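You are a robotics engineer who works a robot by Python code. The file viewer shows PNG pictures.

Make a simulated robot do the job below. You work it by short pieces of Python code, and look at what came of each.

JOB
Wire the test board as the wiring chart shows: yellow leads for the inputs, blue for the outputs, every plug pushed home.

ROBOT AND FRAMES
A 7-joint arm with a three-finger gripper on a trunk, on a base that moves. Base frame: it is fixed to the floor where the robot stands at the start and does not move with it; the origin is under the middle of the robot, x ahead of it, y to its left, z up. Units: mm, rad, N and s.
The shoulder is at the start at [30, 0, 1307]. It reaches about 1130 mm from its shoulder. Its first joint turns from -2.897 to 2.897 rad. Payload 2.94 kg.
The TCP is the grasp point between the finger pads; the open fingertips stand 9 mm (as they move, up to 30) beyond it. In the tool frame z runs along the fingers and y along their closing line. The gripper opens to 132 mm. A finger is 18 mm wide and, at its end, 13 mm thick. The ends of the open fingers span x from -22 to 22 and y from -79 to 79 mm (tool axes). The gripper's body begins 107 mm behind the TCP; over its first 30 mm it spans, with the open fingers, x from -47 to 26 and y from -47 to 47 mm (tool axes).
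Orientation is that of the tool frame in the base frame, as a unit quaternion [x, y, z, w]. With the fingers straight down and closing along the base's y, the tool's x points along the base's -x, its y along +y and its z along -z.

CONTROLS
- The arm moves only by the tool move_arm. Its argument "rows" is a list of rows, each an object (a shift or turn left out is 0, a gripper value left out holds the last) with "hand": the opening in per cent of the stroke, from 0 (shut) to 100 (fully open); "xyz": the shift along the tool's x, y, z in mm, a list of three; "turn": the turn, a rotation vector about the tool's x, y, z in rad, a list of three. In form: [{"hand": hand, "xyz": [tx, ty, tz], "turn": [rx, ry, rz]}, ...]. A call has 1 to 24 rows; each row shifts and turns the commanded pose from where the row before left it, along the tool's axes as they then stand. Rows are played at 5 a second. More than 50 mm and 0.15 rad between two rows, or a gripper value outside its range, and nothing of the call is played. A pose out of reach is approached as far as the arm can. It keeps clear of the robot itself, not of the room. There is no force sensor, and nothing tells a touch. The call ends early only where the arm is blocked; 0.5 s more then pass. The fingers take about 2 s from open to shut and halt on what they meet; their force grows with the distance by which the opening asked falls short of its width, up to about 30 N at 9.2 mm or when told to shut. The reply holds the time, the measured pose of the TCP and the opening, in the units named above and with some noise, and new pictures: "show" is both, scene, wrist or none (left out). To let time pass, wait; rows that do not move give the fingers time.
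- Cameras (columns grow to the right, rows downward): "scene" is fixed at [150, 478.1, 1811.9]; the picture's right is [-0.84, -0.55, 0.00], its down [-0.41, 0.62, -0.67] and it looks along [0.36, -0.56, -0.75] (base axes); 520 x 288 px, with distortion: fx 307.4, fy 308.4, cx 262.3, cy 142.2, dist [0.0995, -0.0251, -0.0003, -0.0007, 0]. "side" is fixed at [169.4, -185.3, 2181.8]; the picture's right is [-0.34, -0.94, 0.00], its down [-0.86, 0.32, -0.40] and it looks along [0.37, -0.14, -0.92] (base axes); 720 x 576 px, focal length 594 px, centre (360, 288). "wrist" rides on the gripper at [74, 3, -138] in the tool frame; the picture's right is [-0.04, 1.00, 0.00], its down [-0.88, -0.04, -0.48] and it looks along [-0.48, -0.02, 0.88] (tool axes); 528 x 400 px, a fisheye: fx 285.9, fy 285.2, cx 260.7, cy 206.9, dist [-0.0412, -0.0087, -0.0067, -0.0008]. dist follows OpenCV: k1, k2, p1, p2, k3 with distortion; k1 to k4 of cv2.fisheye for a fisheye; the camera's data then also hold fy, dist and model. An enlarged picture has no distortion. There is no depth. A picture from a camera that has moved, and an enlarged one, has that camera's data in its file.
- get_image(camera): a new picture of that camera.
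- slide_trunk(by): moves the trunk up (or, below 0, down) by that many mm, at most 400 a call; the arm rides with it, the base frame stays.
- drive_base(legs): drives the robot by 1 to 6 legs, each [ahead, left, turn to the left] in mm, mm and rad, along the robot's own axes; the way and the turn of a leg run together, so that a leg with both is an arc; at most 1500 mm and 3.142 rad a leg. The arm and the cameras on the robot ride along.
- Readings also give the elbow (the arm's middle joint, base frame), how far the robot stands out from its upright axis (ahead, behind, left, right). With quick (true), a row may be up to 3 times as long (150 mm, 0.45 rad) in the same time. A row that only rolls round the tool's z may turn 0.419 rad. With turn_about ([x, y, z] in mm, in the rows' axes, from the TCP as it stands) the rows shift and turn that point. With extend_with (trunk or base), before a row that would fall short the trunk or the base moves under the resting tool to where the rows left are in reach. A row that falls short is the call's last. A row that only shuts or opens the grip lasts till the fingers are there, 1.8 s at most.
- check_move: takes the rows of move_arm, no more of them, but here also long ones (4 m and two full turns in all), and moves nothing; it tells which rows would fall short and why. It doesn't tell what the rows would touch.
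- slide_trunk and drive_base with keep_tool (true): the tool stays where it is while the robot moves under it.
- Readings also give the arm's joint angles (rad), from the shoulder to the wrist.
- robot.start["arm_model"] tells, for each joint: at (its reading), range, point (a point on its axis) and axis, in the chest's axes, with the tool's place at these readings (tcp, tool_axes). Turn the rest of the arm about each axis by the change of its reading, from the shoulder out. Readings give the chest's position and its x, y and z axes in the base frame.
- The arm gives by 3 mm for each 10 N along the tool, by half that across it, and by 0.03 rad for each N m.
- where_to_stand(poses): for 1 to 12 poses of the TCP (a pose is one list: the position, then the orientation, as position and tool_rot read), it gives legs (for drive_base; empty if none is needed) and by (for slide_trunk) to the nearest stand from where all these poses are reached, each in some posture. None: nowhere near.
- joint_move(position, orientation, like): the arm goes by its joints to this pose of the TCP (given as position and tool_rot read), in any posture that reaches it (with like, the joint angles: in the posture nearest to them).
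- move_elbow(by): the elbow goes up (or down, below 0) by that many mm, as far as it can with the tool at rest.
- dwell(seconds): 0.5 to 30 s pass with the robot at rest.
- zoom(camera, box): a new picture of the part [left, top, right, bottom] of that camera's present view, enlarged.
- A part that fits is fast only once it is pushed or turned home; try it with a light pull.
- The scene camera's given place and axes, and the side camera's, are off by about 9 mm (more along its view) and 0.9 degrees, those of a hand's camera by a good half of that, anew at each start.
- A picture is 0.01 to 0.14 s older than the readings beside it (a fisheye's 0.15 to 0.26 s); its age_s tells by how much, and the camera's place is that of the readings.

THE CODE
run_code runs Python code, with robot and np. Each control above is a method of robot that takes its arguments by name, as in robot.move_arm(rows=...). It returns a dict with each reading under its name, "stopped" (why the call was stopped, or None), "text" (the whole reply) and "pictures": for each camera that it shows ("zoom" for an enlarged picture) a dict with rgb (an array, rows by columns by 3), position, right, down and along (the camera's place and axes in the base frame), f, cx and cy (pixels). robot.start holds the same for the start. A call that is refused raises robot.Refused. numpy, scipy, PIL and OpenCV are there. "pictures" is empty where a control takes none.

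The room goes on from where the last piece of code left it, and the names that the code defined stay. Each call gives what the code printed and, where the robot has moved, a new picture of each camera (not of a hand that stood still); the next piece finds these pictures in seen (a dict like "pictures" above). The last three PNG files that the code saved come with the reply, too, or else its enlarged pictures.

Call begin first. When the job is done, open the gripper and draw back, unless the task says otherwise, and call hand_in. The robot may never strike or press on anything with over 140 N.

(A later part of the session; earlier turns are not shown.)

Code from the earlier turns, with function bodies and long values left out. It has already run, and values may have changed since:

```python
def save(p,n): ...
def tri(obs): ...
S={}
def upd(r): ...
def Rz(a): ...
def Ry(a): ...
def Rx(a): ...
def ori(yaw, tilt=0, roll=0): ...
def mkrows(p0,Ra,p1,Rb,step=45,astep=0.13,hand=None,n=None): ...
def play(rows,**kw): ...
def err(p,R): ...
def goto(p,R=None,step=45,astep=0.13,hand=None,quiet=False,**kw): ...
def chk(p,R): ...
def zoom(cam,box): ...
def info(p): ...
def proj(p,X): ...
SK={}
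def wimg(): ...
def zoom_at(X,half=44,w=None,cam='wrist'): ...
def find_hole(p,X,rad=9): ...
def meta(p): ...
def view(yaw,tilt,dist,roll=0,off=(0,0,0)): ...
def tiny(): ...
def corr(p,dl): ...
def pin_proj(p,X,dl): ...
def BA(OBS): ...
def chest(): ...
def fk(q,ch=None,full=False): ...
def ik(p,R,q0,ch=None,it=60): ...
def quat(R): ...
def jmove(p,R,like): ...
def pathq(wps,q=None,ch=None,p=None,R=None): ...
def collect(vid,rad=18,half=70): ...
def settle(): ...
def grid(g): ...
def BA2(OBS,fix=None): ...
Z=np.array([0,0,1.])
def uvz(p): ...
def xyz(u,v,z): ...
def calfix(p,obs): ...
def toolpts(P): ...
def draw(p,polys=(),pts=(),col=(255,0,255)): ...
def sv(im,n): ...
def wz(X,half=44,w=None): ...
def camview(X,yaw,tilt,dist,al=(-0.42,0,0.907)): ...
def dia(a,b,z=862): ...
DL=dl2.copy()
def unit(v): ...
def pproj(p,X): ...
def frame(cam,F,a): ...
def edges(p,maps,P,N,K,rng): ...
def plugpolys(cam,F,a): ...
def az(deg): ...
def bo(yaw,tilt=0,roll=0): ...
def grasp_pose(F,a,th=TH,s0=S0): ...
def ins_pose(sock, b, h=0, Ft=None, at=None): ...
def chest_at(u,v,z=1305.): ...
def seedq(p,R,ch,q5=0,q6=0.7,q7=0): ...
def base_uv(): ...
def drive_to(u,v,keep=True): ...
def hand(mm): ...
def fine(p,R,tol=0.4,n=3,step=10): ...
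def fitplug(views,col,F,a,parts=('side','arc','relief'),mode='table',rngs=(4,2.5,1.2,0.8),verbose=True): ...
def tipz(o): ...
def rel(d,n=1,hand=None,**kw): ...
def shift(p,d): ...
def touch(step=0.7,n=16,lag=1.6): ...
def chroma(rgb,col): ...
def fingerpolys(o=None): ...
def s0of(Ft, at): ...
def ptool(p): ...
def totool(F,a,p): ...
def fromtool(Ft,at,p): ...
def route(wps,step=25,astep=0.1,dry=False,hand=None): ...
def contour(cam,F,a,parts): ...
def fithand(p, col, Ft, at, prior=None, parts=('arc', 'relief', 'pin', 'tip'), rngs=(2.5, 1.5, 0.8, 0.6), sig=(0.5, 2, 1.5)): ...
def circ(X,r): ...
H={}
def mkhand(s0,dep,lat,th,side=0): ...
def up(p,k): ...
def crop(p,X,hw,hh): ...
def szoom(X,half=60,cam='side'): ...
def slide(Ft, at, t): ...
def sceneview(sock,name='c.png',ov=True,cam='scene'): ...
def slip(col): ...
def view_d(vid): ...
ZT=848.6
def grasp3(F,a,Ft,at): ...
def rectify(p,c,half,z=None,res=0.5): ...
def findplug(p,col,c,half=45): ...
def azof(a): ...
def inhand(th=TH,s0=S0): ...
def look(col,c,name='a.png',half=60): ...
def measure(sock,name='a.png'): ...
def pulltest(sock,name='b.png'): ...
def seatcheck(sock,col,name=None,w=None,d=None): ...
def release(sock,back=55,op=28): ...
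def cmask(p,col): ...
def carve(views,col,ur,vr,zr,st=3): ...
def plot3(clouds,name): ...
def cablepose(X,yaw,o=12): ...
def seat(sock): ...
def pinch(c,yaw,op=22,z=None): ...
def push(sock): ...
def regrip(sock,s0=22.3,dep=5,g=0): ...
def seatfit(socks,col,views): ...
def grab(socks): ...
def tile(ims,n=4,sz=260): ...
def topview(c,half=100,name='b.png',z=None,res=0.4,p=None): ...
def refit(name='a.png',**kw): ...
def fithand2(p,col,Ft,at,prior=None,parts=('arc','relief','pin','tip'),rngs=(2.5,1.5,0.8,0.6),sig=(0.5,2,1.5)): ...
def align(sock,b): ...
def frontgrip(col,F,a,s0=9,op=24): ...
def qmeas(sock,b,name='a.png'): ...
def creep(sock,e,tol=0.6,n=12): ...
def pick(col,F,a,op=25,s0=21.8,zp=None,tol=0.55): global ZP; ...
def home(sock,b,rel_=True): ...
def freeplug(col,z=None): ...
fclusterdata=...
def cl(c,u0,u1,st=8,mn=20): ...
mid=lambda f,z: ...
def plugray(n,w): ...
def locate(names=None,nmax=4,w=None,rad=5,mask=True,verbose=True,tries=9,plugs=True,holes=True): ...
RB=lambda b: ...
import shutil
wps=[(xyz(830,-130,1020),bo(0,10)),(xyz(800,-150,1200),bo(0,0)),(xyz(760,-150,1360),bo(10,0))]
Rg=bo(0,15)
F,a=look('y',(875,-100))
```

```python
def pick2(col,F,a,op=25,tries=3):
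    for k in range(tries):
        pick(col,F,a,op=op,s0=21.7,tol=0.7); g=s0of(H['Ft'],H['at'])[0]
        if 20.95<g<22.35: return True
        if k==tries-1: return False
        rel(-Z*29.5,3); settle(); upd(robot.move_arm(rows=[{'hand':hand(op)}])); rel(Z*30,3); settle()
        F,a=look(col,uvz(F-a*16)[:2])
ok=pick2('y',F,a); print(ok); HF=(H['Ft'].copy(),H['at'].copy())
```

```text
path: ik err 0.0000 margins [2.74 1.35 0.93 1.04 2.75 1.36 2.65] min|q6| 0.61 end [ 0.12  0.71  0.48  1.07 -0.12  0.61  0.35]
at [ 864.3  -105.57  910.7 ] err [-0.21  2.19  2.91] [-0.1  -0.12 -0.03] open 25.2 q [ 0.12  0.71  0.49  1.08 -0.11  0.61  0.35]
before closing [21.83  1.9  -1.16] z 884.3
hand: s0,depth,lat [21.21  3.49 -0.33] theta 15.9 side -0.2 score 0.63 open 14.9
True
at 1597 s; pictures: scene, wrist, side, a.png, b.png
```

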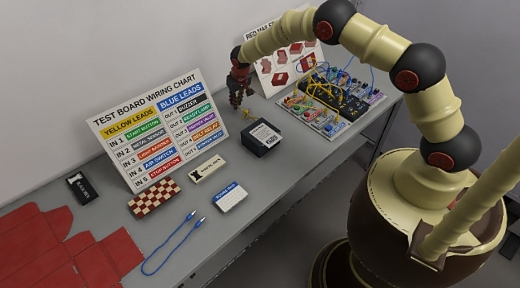

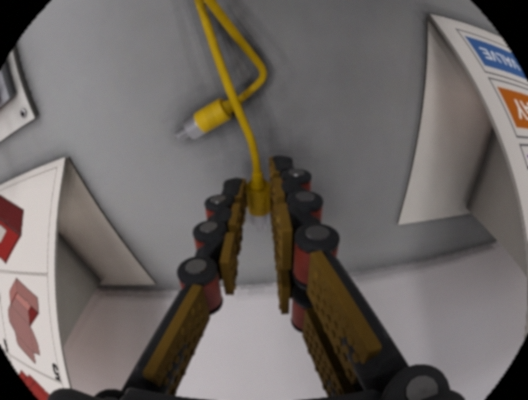

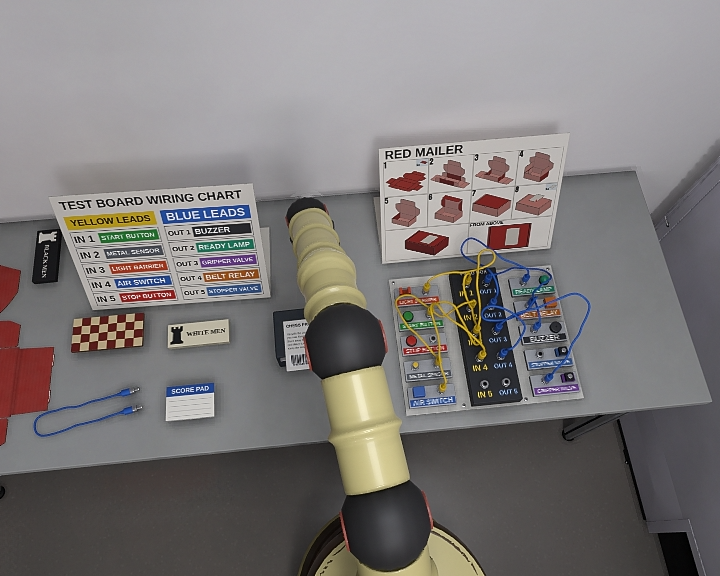

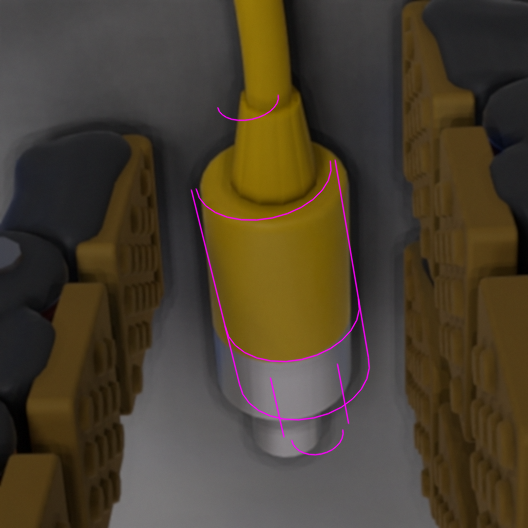

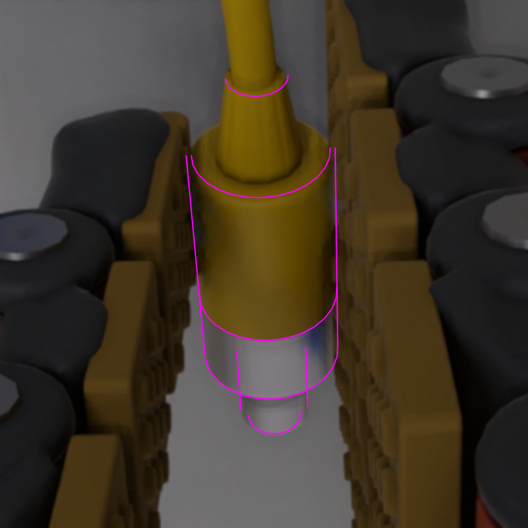

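```python
RS=lambda b:ins_pose('stop',b,45,H['Ft'],H['at'])[1]
wps=[(xyz(830,-125,1020),bo(0,10)),(xyz(790,-150,1200),bo(0,0)),(xyz(730,-150,1360),bo(20,0)),(xyz(690,-140,1370),bo(80,-10)),(xyz(680,-150,1350),bo(115,-45)),(xyz(660,-150,1310),RS(-48))]
route(wps,step=20,astep=0.08); upd(robot.dwell(seconds=1.5)); va,vb=freeplug('y')
```

```text
path: ik err 0.0000 margins [2.59 1.36 0.6  0.77 1.39 0.37 1.6 ] min|q6| 0.66 end [-0.27 -0.11  0.54  1.8  -1.47  1.24 -0.95]
at [ 663.79 -148.4  1311.8 ] err [-3.79 -1.6  -1.8 ] [-0.02 -0.66  0.07] open 14.9 q [-0.27 -0.09  0.53  1.78 -1.46  1.24 -0.98]
at 1614 s; pictures: scene, wrist, side, a.png, b.png
```

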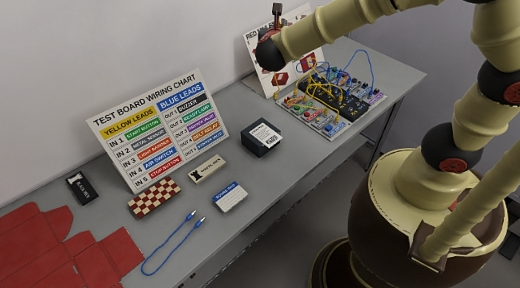

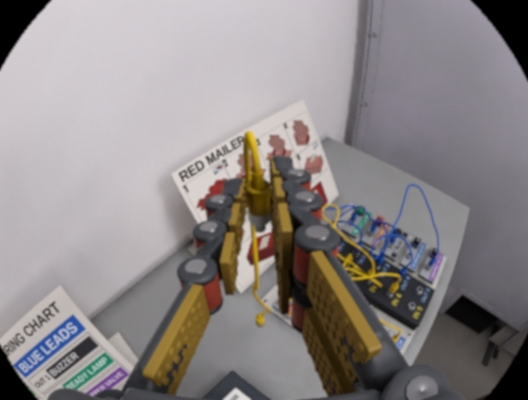

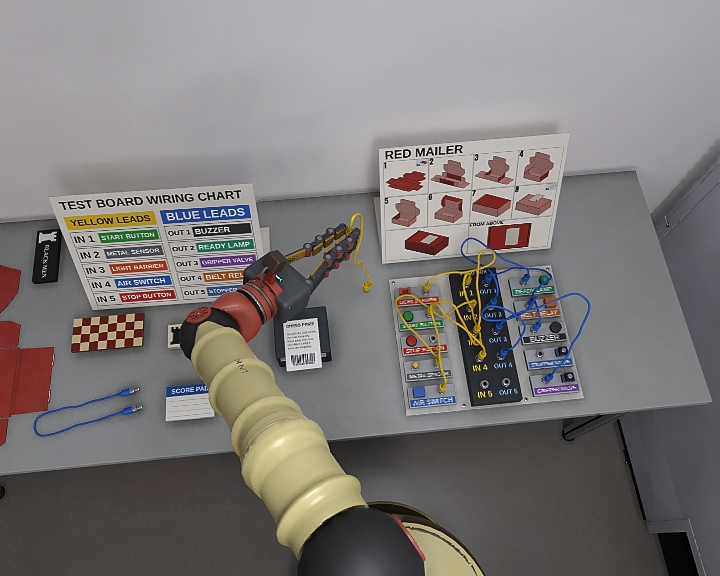

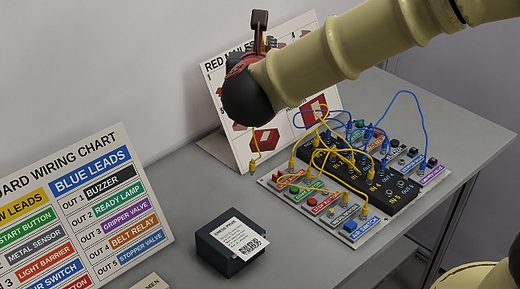

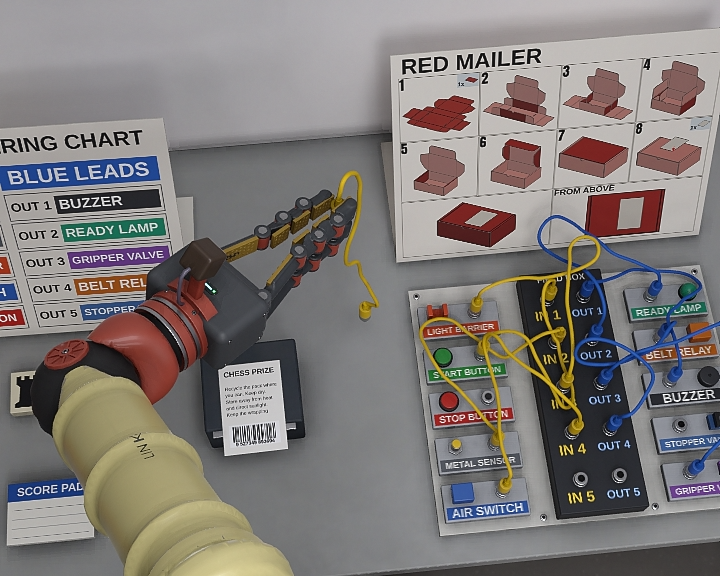

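```python
w=corr(wimg(),DL); wv=wz(xyz(715,-195,1080),120,w); save(wv,'a.png'); vb=szoom(xyz(715,-195,1130),70,cam='side'); save(vb,'b.png'); va=szoom(xyz(715,-195,1080),60,cam='scene'); save(va,'c.png')
c=carve([wv,vb],'y',(640,800),(-280,-110),(930,1300),2.5)
for z in range(940,1300,25):
    cc=c[(c[:,2]>=z)&(c[:,2]<z+25)]
    if len(cc)>1:
        lab=fclusterdata(cc,4,criterion='distance'); print(z,[(np.round(cc[lab==l].mean(0)).astype(int).tolist(),int((lab==l).sum())) for l in np.unique(lab) if (lab==l).sum()>5])
```

```text
940 [([731, -208, 953], 284), ([664, -271, 953], 107)]
965 [([794, -114, 980], 33), ([724, -205, 976], 387), ([662, -266, 976], 153)]
990 [([783, -114, 1002], 47), ([797, -123, 1011], 14), ([718, -203, 1000], 299), ([662, -261, 998], 73)]
1015 [([675, -277, 1028], 9), ([648, -259, 1024], 17), ([658, -257, 1033], 10), ([771, -114, 1026], 54), ([792, -126, 1028], 129), ([796, -113, 1033], 13), ([775, -186, 1036], 7), ([715, -205, 1025], 161)]
1040 [([663, -265, 1049], 12), ([663, -276, 1057], 25), ([669, -279, 1042], 6), ([759, -114, 1050], 49), ([785, -132, 1052], 238), ([793, -122, 1054], 229), ([772, -187, 1055], 165), ([721, -202, 1051], 53), ([703, -200, 1046], 22)]
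1065 [([652, -267, 1078], 144), ([746, -115, 1077], 52), ([783, -125, 1076], 353), ([793, -146, 1077], 32), ([774, -134, 1076], 264), ([721, -196, 1076], 45), ([770, -189, 1077], 384)]
1090 [([644, -263, 1098], 118), ([676, -208, 1106], 15), ([665, -194, 1102], 19), ([734, -114, 1101], 47), ([760, -132, 1101], 257), ([784, -146, 1093], 10), ([770, -125, 1101], 364), ([719, -193, 1101], 40), ([764, -190, 1101], 343)]
1115 [([722, -114, 1126], 41), ([757, -125, 1126], 371), ([745, -130, 1125], 197), ([673, -204, 1119], 8), ([711, -187, 1128], 82), ([760, -192, 1126], 313)]
1140 [([712, -115, 1148], 24), ([732, -128, 1150], 139), ([744, -122, 1151], 337), ([754, -193, 1150], 232), ([642, -191, 1152], 14), ([702, -179, 1150], 68), ([678, -195, 1155], 27)]
1165 [([729, -120, 1176], 293), ([721, -125, 1170], 28), ([747, -193, 1175], 184), ([644, -202, 1181], 15), ([674, -190, 1176], 43), ([698, -176, 1177], 44)]
1190 [([643, -197, 1204], 30), ([716, -117, 1200], 210), ([740, -192, 1200], 135), ([702, -181, 1203], 95)]
1215 [([733, -192, 1226], 115), ([705, -185, 1223], 65), ([701, -115, 1225], 141), ([711, -154, 1228], 112), ([642, -192, 1226], 39)]
1240 [([692, -113, 1245], 37), ([717, -190, 1253], 155), ([711, -167, 1252], 84), ([681, -131, 1254], 106), ([697, -150, 1251], 102), ([699, -149, 1260], 9), ([643, -185, 1250], 40), ([666, -175, 1255], 37)]
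1265 [([671, -129, 1272], 82), ([679, -131, 1280], 76), ([696, -158, 1276], 320), ([695, -186, 1277], 296)]
1290 [([704, -188, 1293], 62), ([676, -182, 1290], 6), ([660, -116, 1295], 11), ([672, -130, 1294], 72), ([689, -157, 1294], 149)]
at 1614 s; pictures: a.png, b.png, c.png
```

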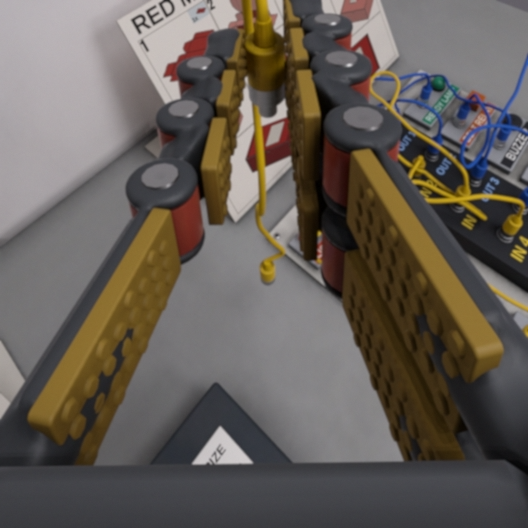

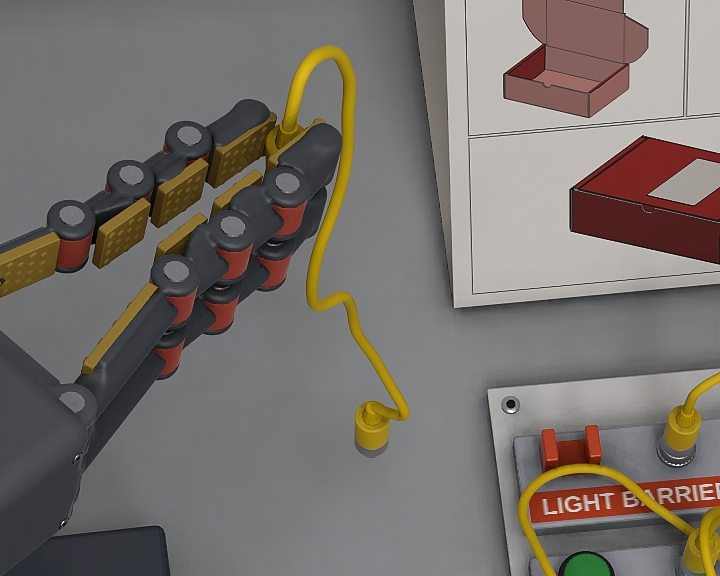

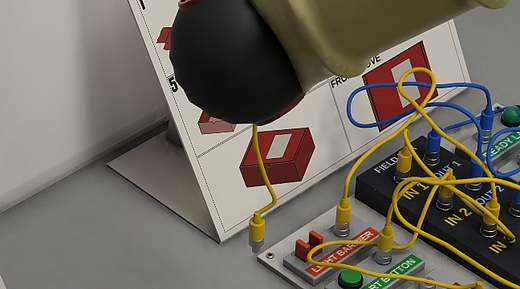

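```python
R1=ins_pose('in5',25,45,H['Ft'],H['at'])[1]
wps=[(xyz(680,-150,1350),bo(115,-45)),(xyz(690,-150,1365),bo(70,-5)),(xyz(690,-160,1365),bo(0,0)),(xyz(690,-170,1365),bo(-60,-5)),(xyz(700,-185,1350),bo(-110,-35)),(xyz(700,-200,1320),R1)]
Q=route(wps,dry=True)
if Q[:,7].max()<0.01:
    route(wps,astep=0.08); drive_to(-80,-230); upd(robot.dwell(seconds=1.5)); va,vb=freeplug('y')
```

```text
path: ik err 0.0000 margins [2.27 1.14 0.61 0.7  0.99 0.4  1.46] min|q6| 0.75 end [ 0.56 -0.33  0.67  1.86  1.88  0.75  0.92]
path: ik err 0.0000 margins [2.27 1.14 0.61 0.7  0.99 0.4  1.46] min|q6| 0.75 end [ 0.56 -0.33  0.67  1.86  1.88  0.75  0.92]
at [ 699.49 -198.27 1320.2 ] err [ 0.51 -1.73 -0.2 ] [-0.07 -0.03  0.15] open 14.9 q [ 0.55 -0.35  0.69  1.86  1.88  0.73  0.93]
base [ -83.79 -230.86] tool [ 698.24 -201.07 1321.1 ] [ 0.42 -0.05  0.64  1.55  1.92  0.61  0.96]
at 1641 s; pictures: scene, wrist, side, a.png, b.png
```

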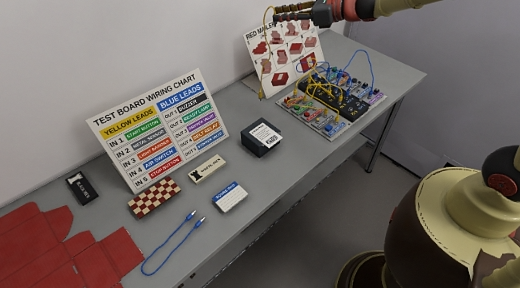

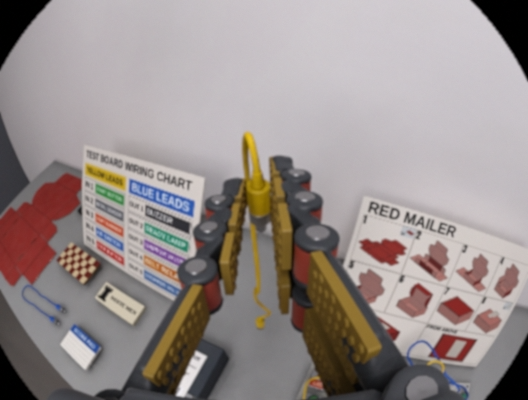

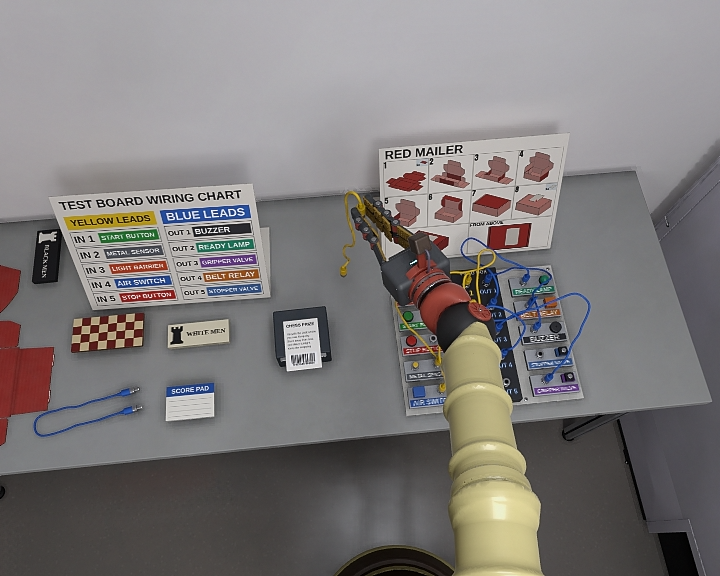

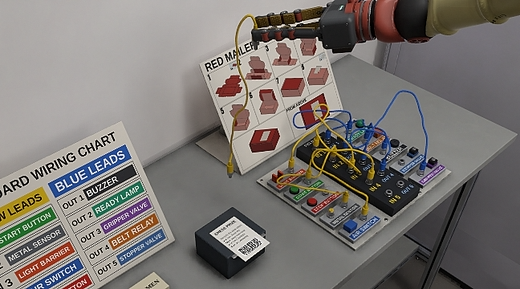

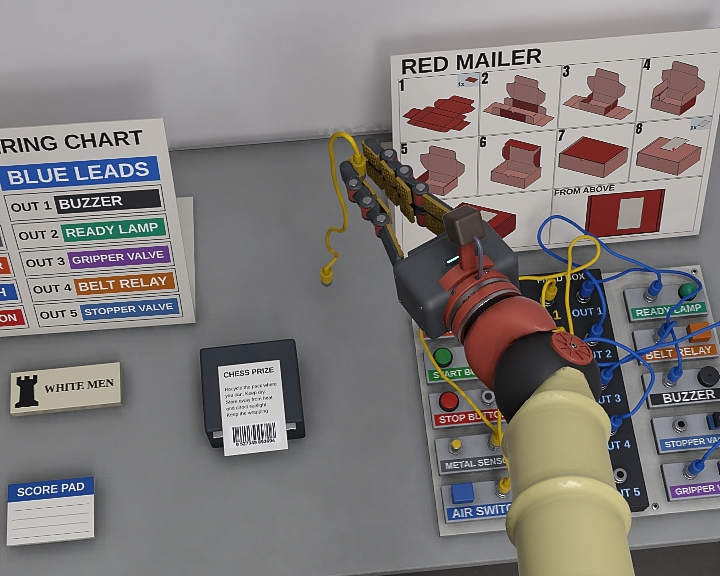

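```python
X,r_=tri([(va,(230,168)),(vb,(326,277))]); off=X-S['p']; print(uvz(X),r_,uvz(off))
land=xyz(800,-160,ZT+24)-off; L=uvz(land); print(L)
route([(land+Z*40,R1)],step=15); upd(robot.dwell(seconds=1.0))
route([(land,R1),(xyz(L[0]-45,L[1]-8,L[2]-20),R1),(xyz(640,-215,1090),R1),(xyz(590,-225,990),R1)],step=12); settle()
save(szoom(xyz(680,-230,900),150,cam='side'),'a.png'); save(szoom(xyz(700,-220,900),70,cam='scene'),'b.png')
```

```text
[ 764.6  -155.06  977.42] [0.9734088486192758, 0.9734088486191999] [  66.36   46.01 -343.58]
[ 733.64 -206.01 1216.18]
path: ik err 0.0000 margins [2.44 1.47 0.94 1.07 0.83 1.35 2.12] min|q6| 0.64 end [0.43 0.07 0.71 1.45 2.03 0.66 0.82]
at [ 733.85 -205.27 1255.3 ] err [-0.22 -0.74  0.88] [-0.07 -0.03  0.15] open 14.9 q [0.42 0.06 0.72 1.45 2.04 0.65 0.82]
path: ik err 0.0000 margins [2.34 1.46 0.49 1.   0.51 0.94 2.27] min|q6| 0.69 end [0.53 0.11 1.17 1.55 2.35 1.06 0.23]
at [ 591.43 -224.14  990.6 ] err [-1.43 -0.86 -0.6 ] [-0.12 -0.13 -0.33] open 14.9 q [0.52 0.12 1.16 1.55 2.35 1.07 0.23]
at 1651 s; pictures: scene, wrist, side, a.png, b.png
```

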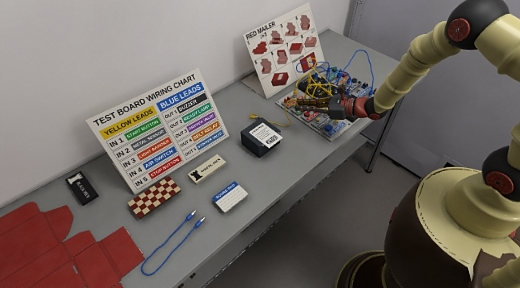

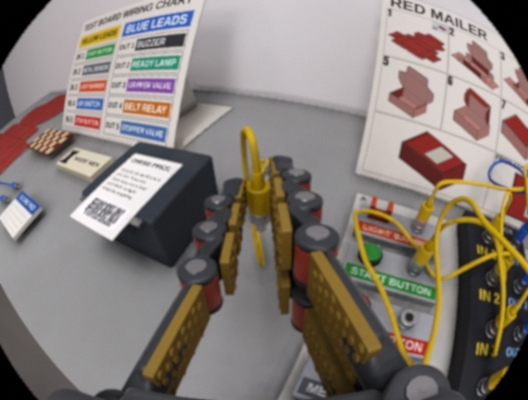

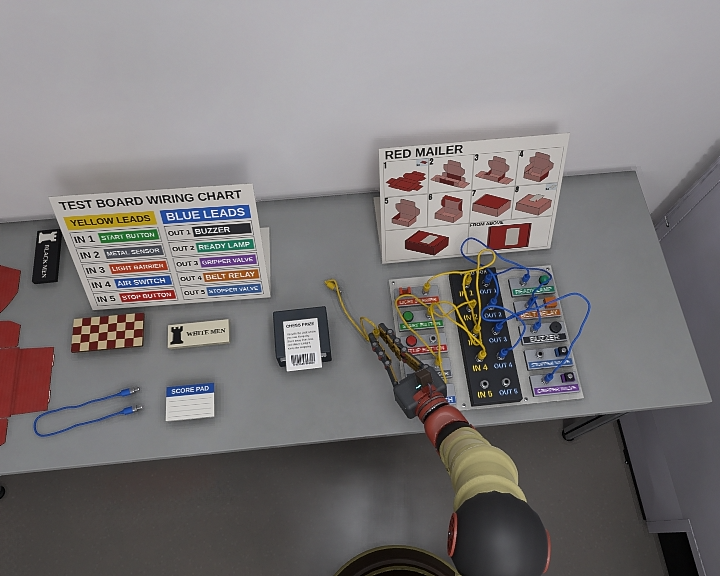

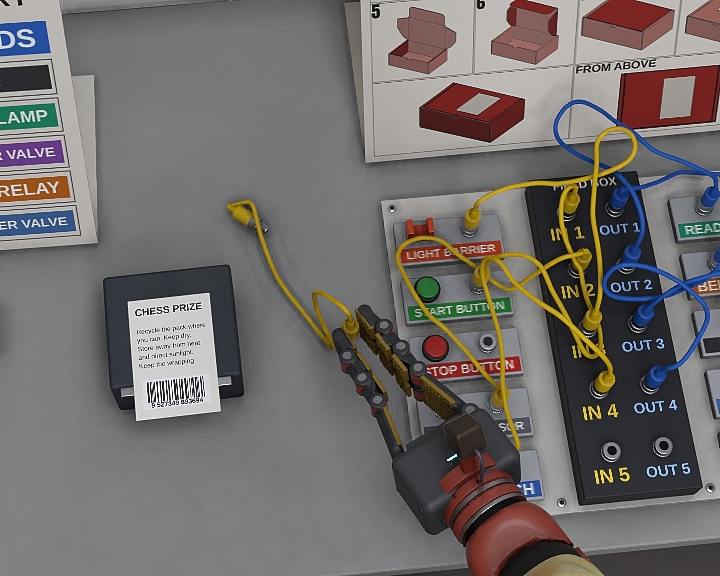

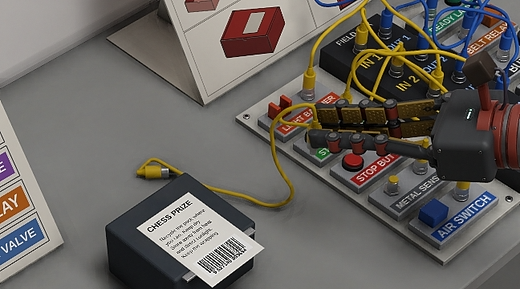

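```python
p1,R1=ins_pose('in5',25,55,H['Ft'],H['at'])
route([(xyz(530,-300,1005),R1),(xyz(485,-400,1005),R1),(p1+Z*10,R1),(p1,R1)],step=10); settle(); refit('c.png')
save(szoom(xyz(630,-290,900),150,cam='side'),'a.png'); save(szoom(xyz(650,-270,900),70,cam='scene'),'b.png')
```

```text
path: ik err 0.0000 margins [1.75 1.51 0.5  0.91 0.59 0.79 2.66] min|q6| 1.09 end [1.11 0.22 1.1  1.5  1.75 1.22 0.33]
at [ 477.44 -452.21  979.2 ] err [1.79 0.46 2.61] [0.34 0.07 0.17] open 14.9 q [1.11 0.21 1.09 1.52 1.76 1.22 0.31]
hand: s0,depth,lat [20.91  3.5  -0.19] theta 15.6 side 0.4 score 0.42 open 14.9
at 1659 s; pictures: scene, wrist, side, c.png, a.png, b.png
```

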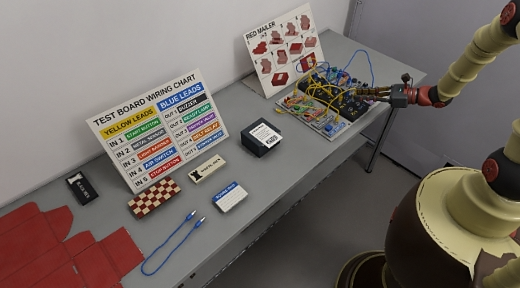

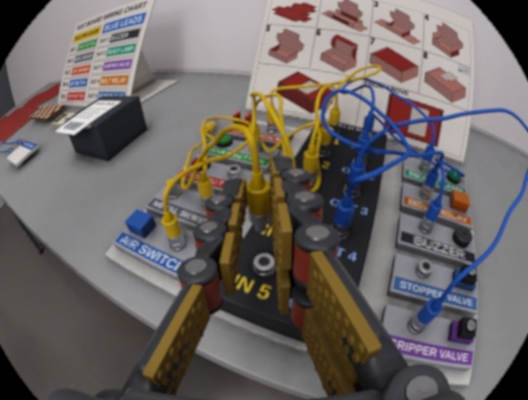

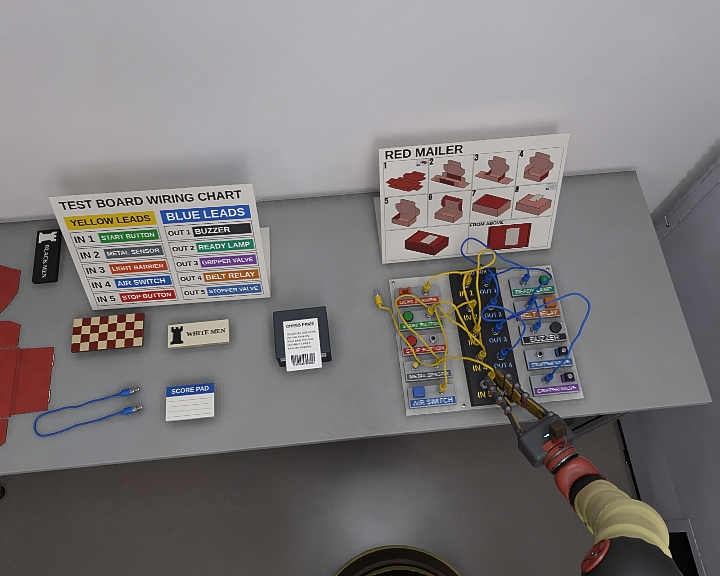

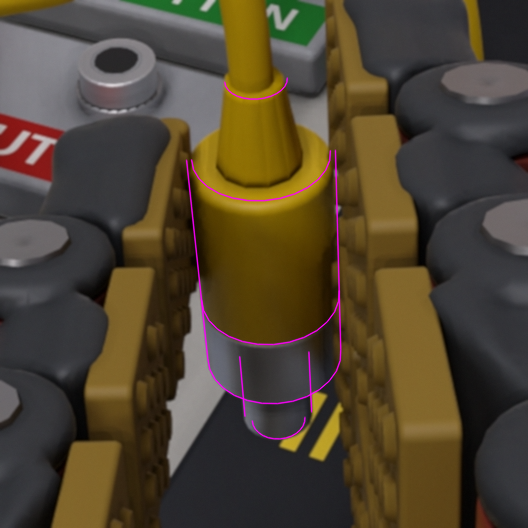

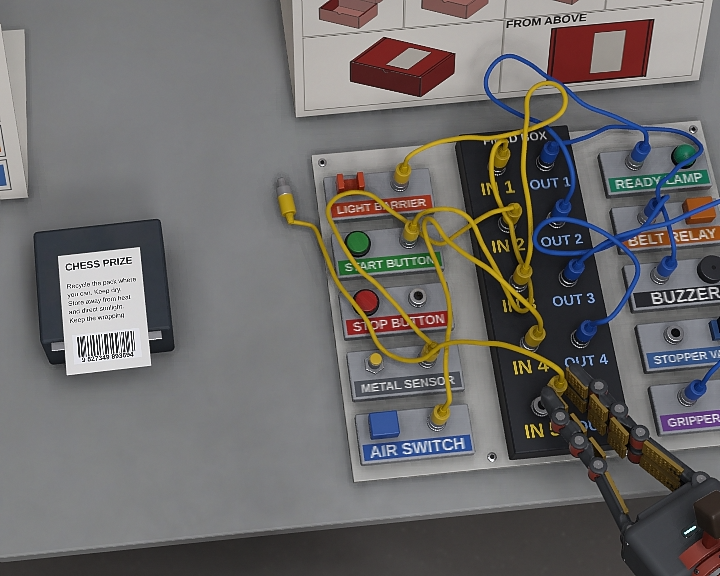

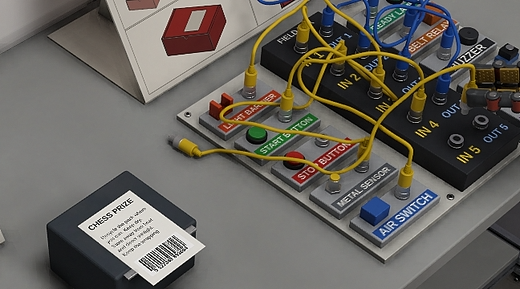

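```python
e=align('in5',25); shutil.copy('a.png','b.png')
if H['ok']: print(home('in5',25))
```

```text
tip-socket [-1.2  -0.06 10.13] axis [-0.  0. -1.] corr [-2.15 -0.22  0.19] ['stopper', 'stop', 'out4', 'air', 0.26] slip 0.01 open 14.9
  tip-socket [0.1  0.59 2.78] axis [ 0.  0. -1.] corr [-1.61  0.88 -0.81] ['stopper', 'stop', 'out4', 'air', 0.34] slip 0.01 open 14.9
  tip-socket [ 0.26 -0.38  0.39] axis [ 0.  0. -1.] corr [-0.43 -0.03  0.09] ['stopper', 'stop', 'out4', 'air', 0.34] slip -0.03 open 14.9
centred
cmd -3.5 depth -2.39 fwd 0.07 side -0.16 tilt 0.27 slip 0.16 open 14.9 ['stopper', 'stop', 'out4', 'air', 0.3]
cmd -11.0 depth -8.65 fwd -0.05 side -0.17 tilt 0.51 slip 0.13 open 14.9 ['stopper', 'stop', 'out4', 'air', 0.26]
cmd -16.0 depth -10.41 fwd -0.05 side -0.57 tilt 0.93 slip 0.09 open 14.9 ['stopper', 'stop', 'air', 'gripper', 0.29]
in5 collar gap -0.00 ['stopper', 'air', 'in4', 'gripper', 0.24]
True
at 1671 s; pictures: scene, wrist, side, b.png, a.png, c.png
```

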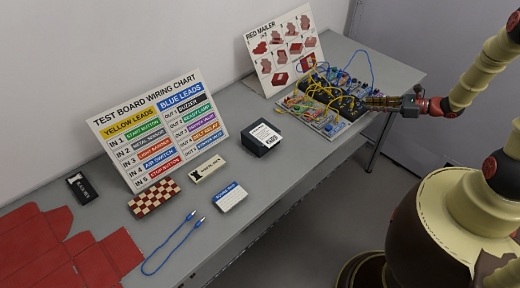

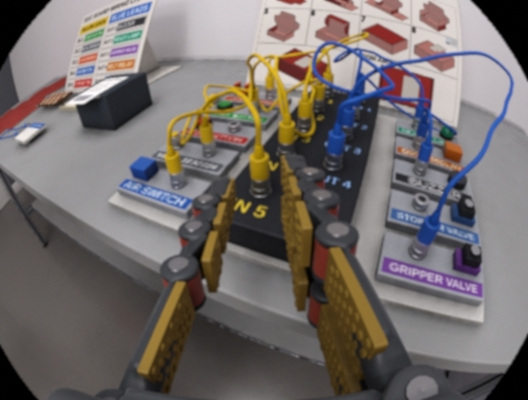

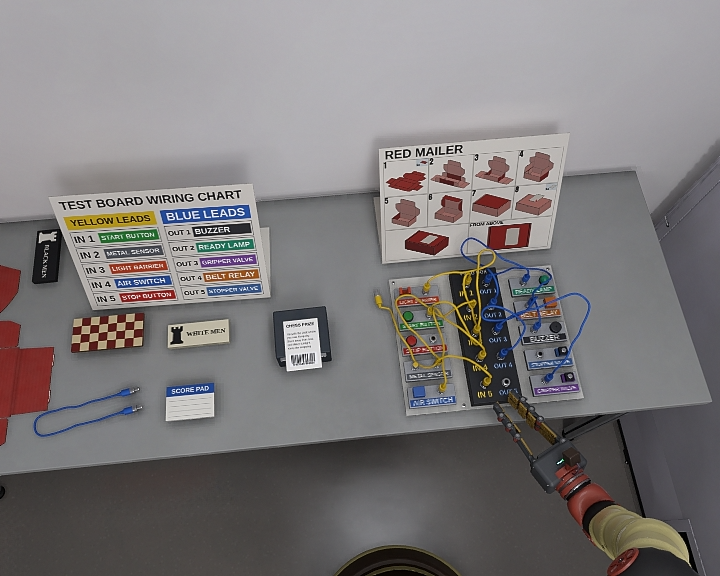

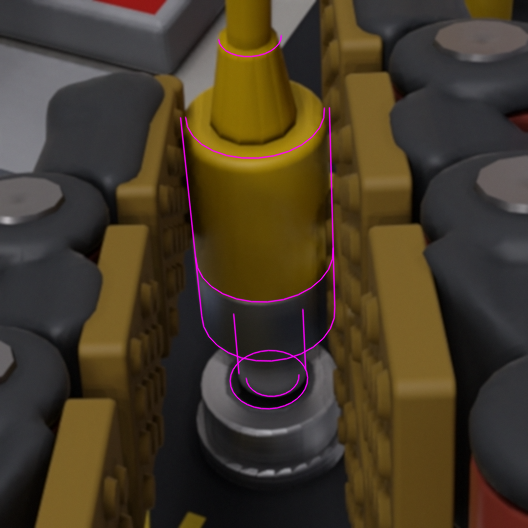

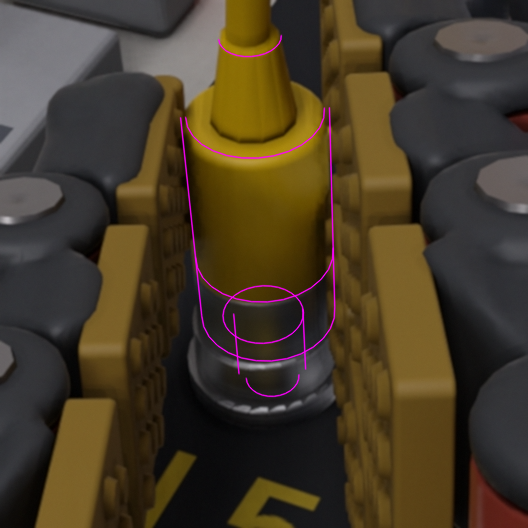

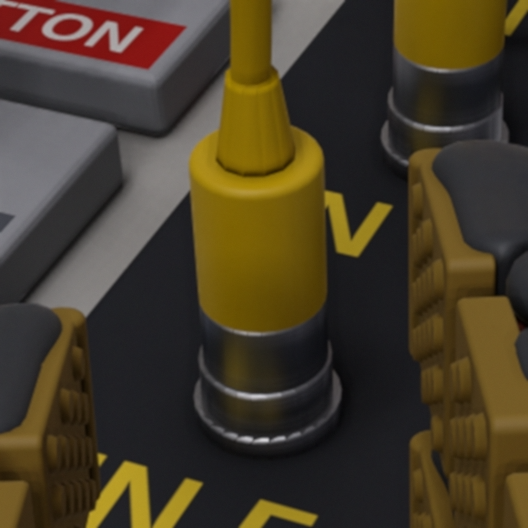

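```python
route([(S['p']+Z*60-az(25)*15,S['R']),(xyz(450,-420,1100),bo(-150,-68)),(xyz(560,-280,1130),bo(-95,-35)),(xyz(680,-230,1100),bo(-30,0)),(xyz(745,-230,985),bo(5,10))],hand=hand(28)); settle()
topview((735,-245),70,'b.png',res=0.25)
F,a=look('y',(755,-232)); print(uvz(F),azof(a))
s2=szoom(F,16,cam='scene'); sv(draw(s2,plugpolys(s2['position'],F,a)),'c.png')
```

```text
path: ik err 0.0000 margins [1.6  1.36 0.57 0.82 1.23 0.72 1.95] min|q6| 0.90 end [ 0.27  0.7   0.5   0.87  0.02  0.9  -0.11]
at [ 746.24 -230.2   983.5 ] err [-1.24  0.2   1.5 ] [0.01 0.13 0.03] open 27.8 q [ 0.27  0.67  0.5   0.91  0.02  0.88 -0.11]
fit [ 755.64 -234.19  856.  ] az 6.1 el 0.0 n 42 med res 0.05
[ 755.64 -234.19  856.  ] 6.058637011558147
at 1680 s; pictures: scene, wrist, side, b.png, a.png, c.png
```

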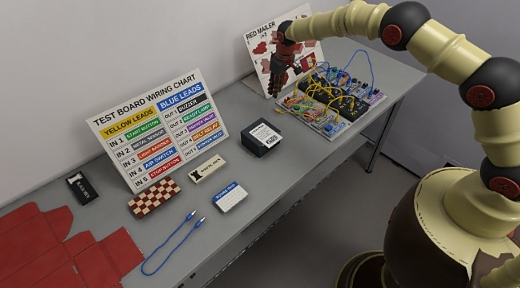

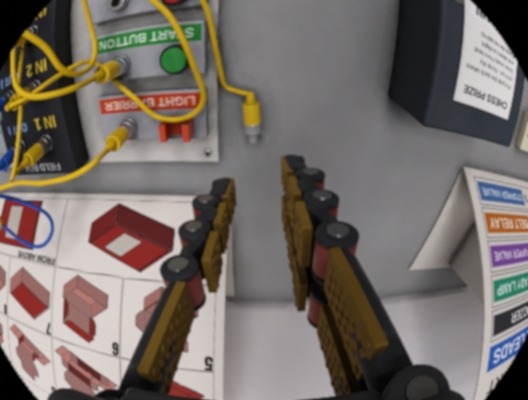

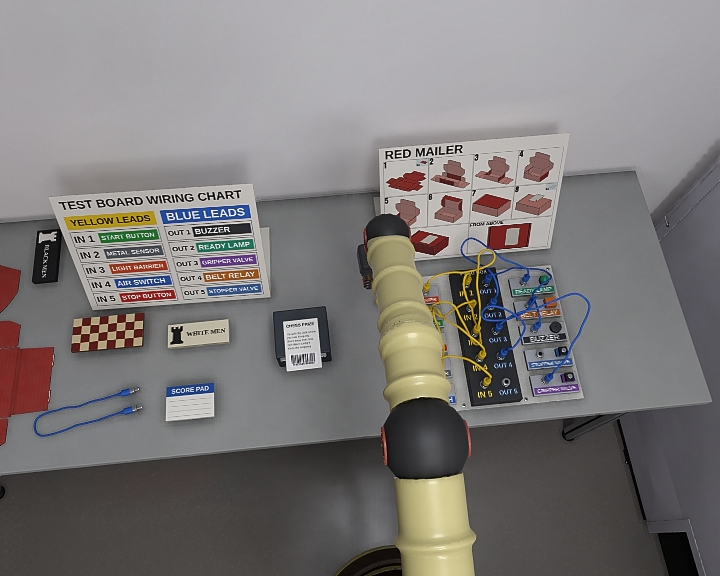

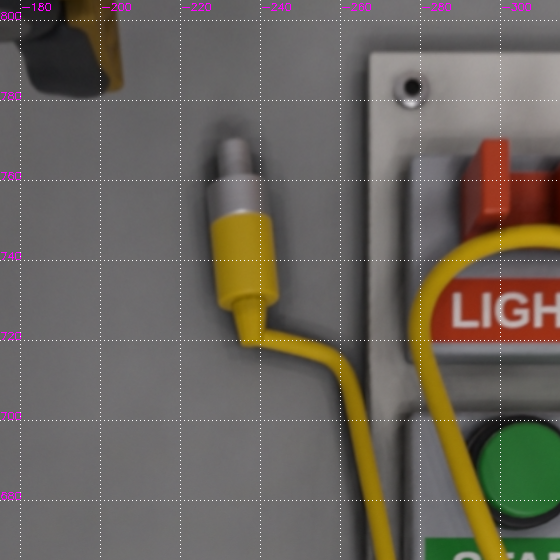

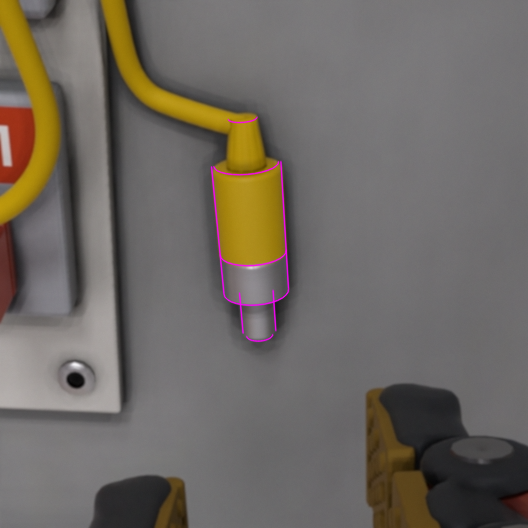

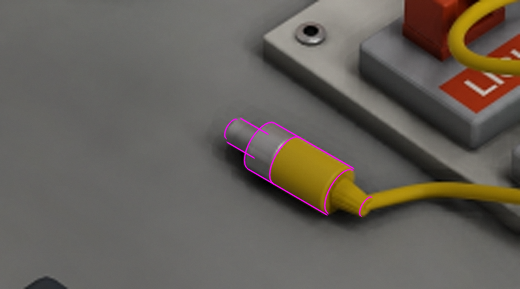

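```python
ok=pick2('y',F,a,op=23); HF=(H['Ft'].copy(),H['at'].copy()); print(ok)
p1,R1=ins_pose('stop',-60,44,H['Ft'],H['at']); f=az(-60)
wps=[(xyz(700,-240,1010),bo(10,10)),(xyz(650,-260,1110),bo(60,0)),(xyz(610,-280,1110),bo(100,-35)),(p1-f*40+Z*90,R1),(p1-f*40+Z*30,R1)]
Q=route(wps+[(p1-Z*44,R1)],dry=True)
```

```text
path: ik err 0.0000 margins [2.57 1.41 1.02 0.92 2.8  1.26 2.82] min|q6| 0.62 end [ 0.29  0.63  0.63  1.01  0.07  0.62 -0.19]
at [ 725.3  -237.96  914.5 ] err [ 0.02 -0.96 -0.89] [-0.24 -0.25 -0.29] open 22.6 q [ 0.29  0.62  0.62  1.01  0.07  0.62 -0.19]
before closing [22.9   1.91  0.15] z 883.0
before closing [22.86  1.9   0.36] z 885.5
before closing [22.34  1.9  -0.44] z 883.6
hand: s0,depth,lat [21.23  3.5  -0.63] theta 15.7 side 0.4 score 0.81 open 14.8
True
path: ik err 0.0000 margins [2.55 1.47 0.66 1.   1.12 0.78 1.76] min|q6| 0.68 end [ 0.04  0.56  0.99  1.19 -1.74  1.2  -0.4 ]
at 1692 s; pictures: scene, wrist, side, a.png, b.png
```

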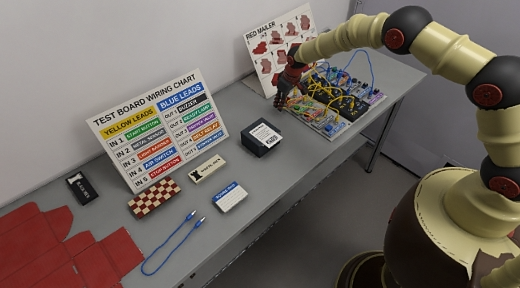

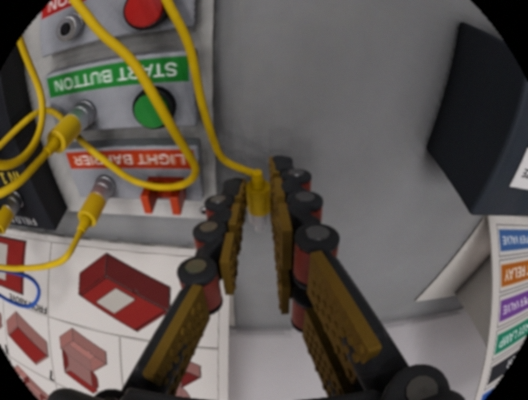

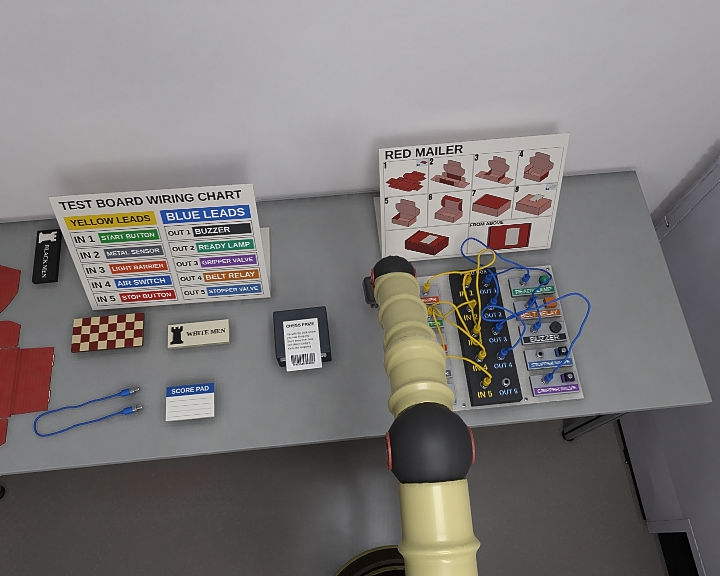

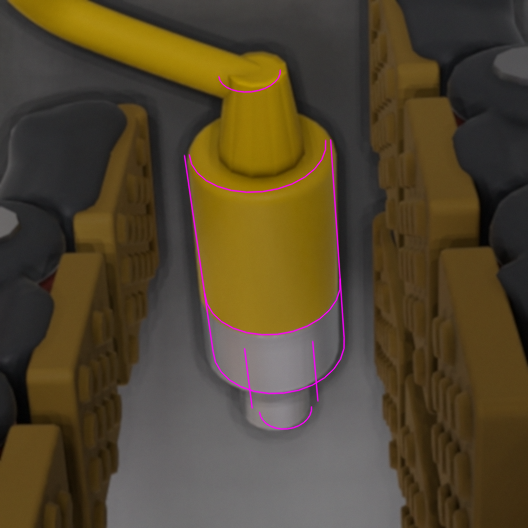

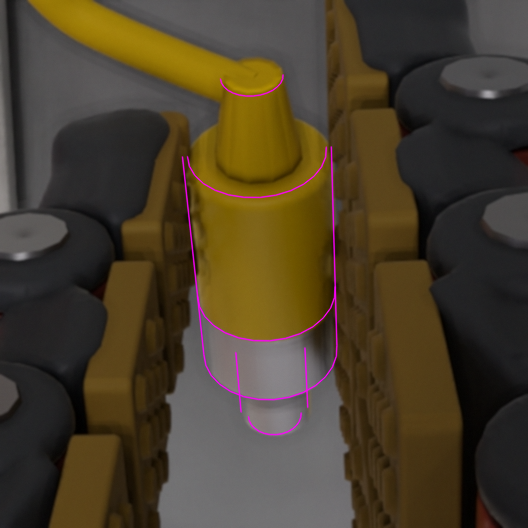

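```python
route(wps,step=20); settle(); refit('a.png')
save(szoom(xyz(610,-345,930),55,cam='scene'),'b.png'); save(szoom(xyz(600,-300,930),130,cam='side'),'c.png')
```

```text
path: ik err 0.0000 margins [2.55 1.47 0.68 1.   1.21 0.78 1.76] min|q6| 0.68 end [-0.04  0.38  0.98  1.32 -1.65  1.22 -0.47]
at [ 591.26 -289.98  982.6 ] err [-0.33 -0.48  0.12] [ 0.22 -0.17  0.41] open 14.8 q [-0.04  0.38  0.93  1.36 -1.64  1.23 -0.48]
hand: s0,depth,lat [21.12  3.5  -0.47] theta 15.2 side 0.4 score 0.59 open 14.8
at 1702 s; pictures: scene, wrist, side, a.png, b.png, c.png
```

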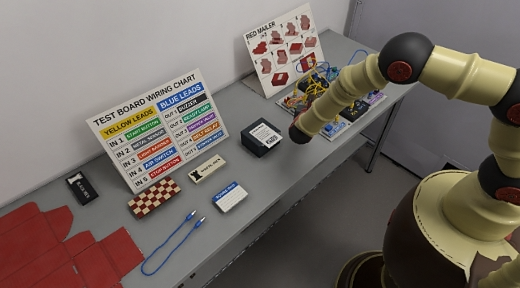

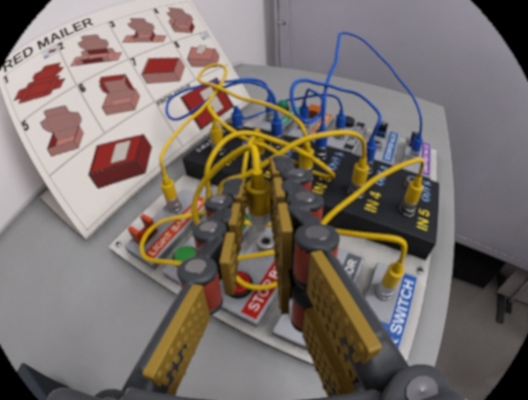

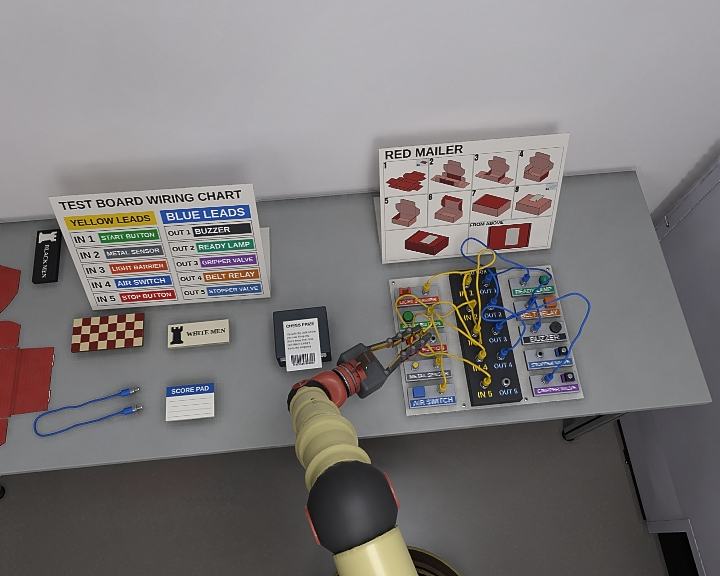

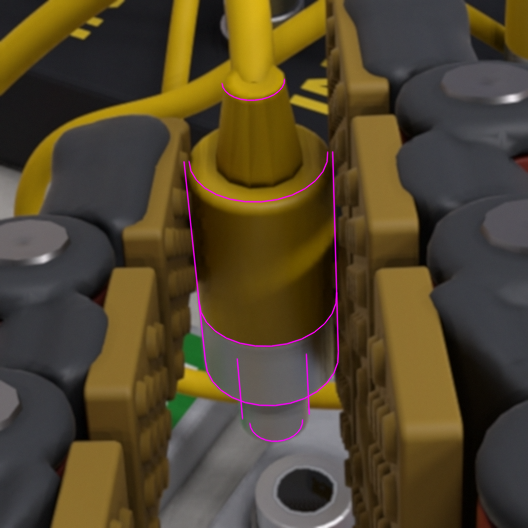

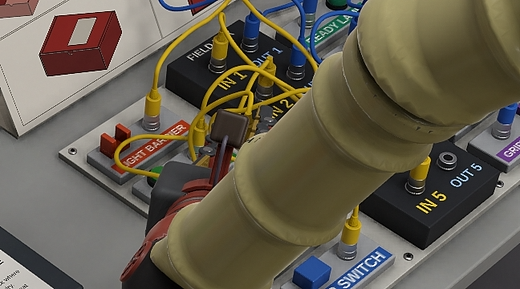

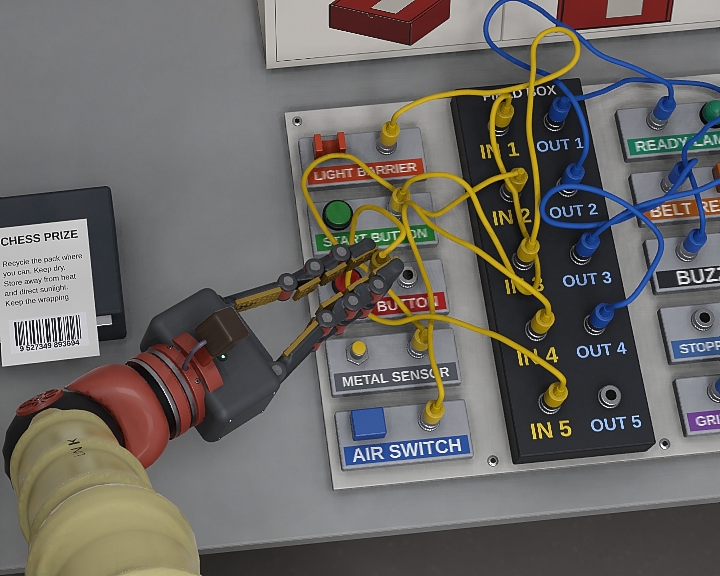

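```python
p1,R1=ins_pose('stop',-60,44,H['Ft'],H['at'])
route([(p1-f*16+Z*28,R1),(p1-f*16-Z*18,R1)],step=8); settle()
save(wz(SK['stop']+Z*15,70),'a.png')
route([(p1-Z*19,R1)],step=5); settle()
save(wz(SK['stop']+Z*15,70),'b.png'); save(szoom(xyz(620,-345,900),45,cam='side'),'c.png')
```

```text
path: ik err 0.0000 margins [2.86 1.57 0.71 1.22 1.15 0.79 2.53] min|q6| 1.21 end [ 0.01  0.49  0.95  1.28 -1.71  1.22 -0.42]
at [ 604.19 -311.37  934.1 ] err [-1.16  0.26  0.3 ] [-0.25 -0.16 -0.04] open 14.8 q [ 0.01  0.5   0.94  1.29 -1.72  1.22 -0.41]
path: ik err 0.0000 margins [2.83 1.54 0.72 1.24 1.12 0.8  2.59] min|q6| 1.21 end [ 0.03  0.52  0.94  1.27 -1.74  1.21 -0.41]
at [ 609.88 -324.89  933.9 ] err [ 1.15 -0.08 -0.5 ] [ 0.02  0.47 -0.07] open 14.8 q [ 0.03  0.51  0.94  1.28 -1.75  1.21 -0.4 ]
at 1708 s; pictures: scene, wrist, side, a.png, b.png, c.png
```

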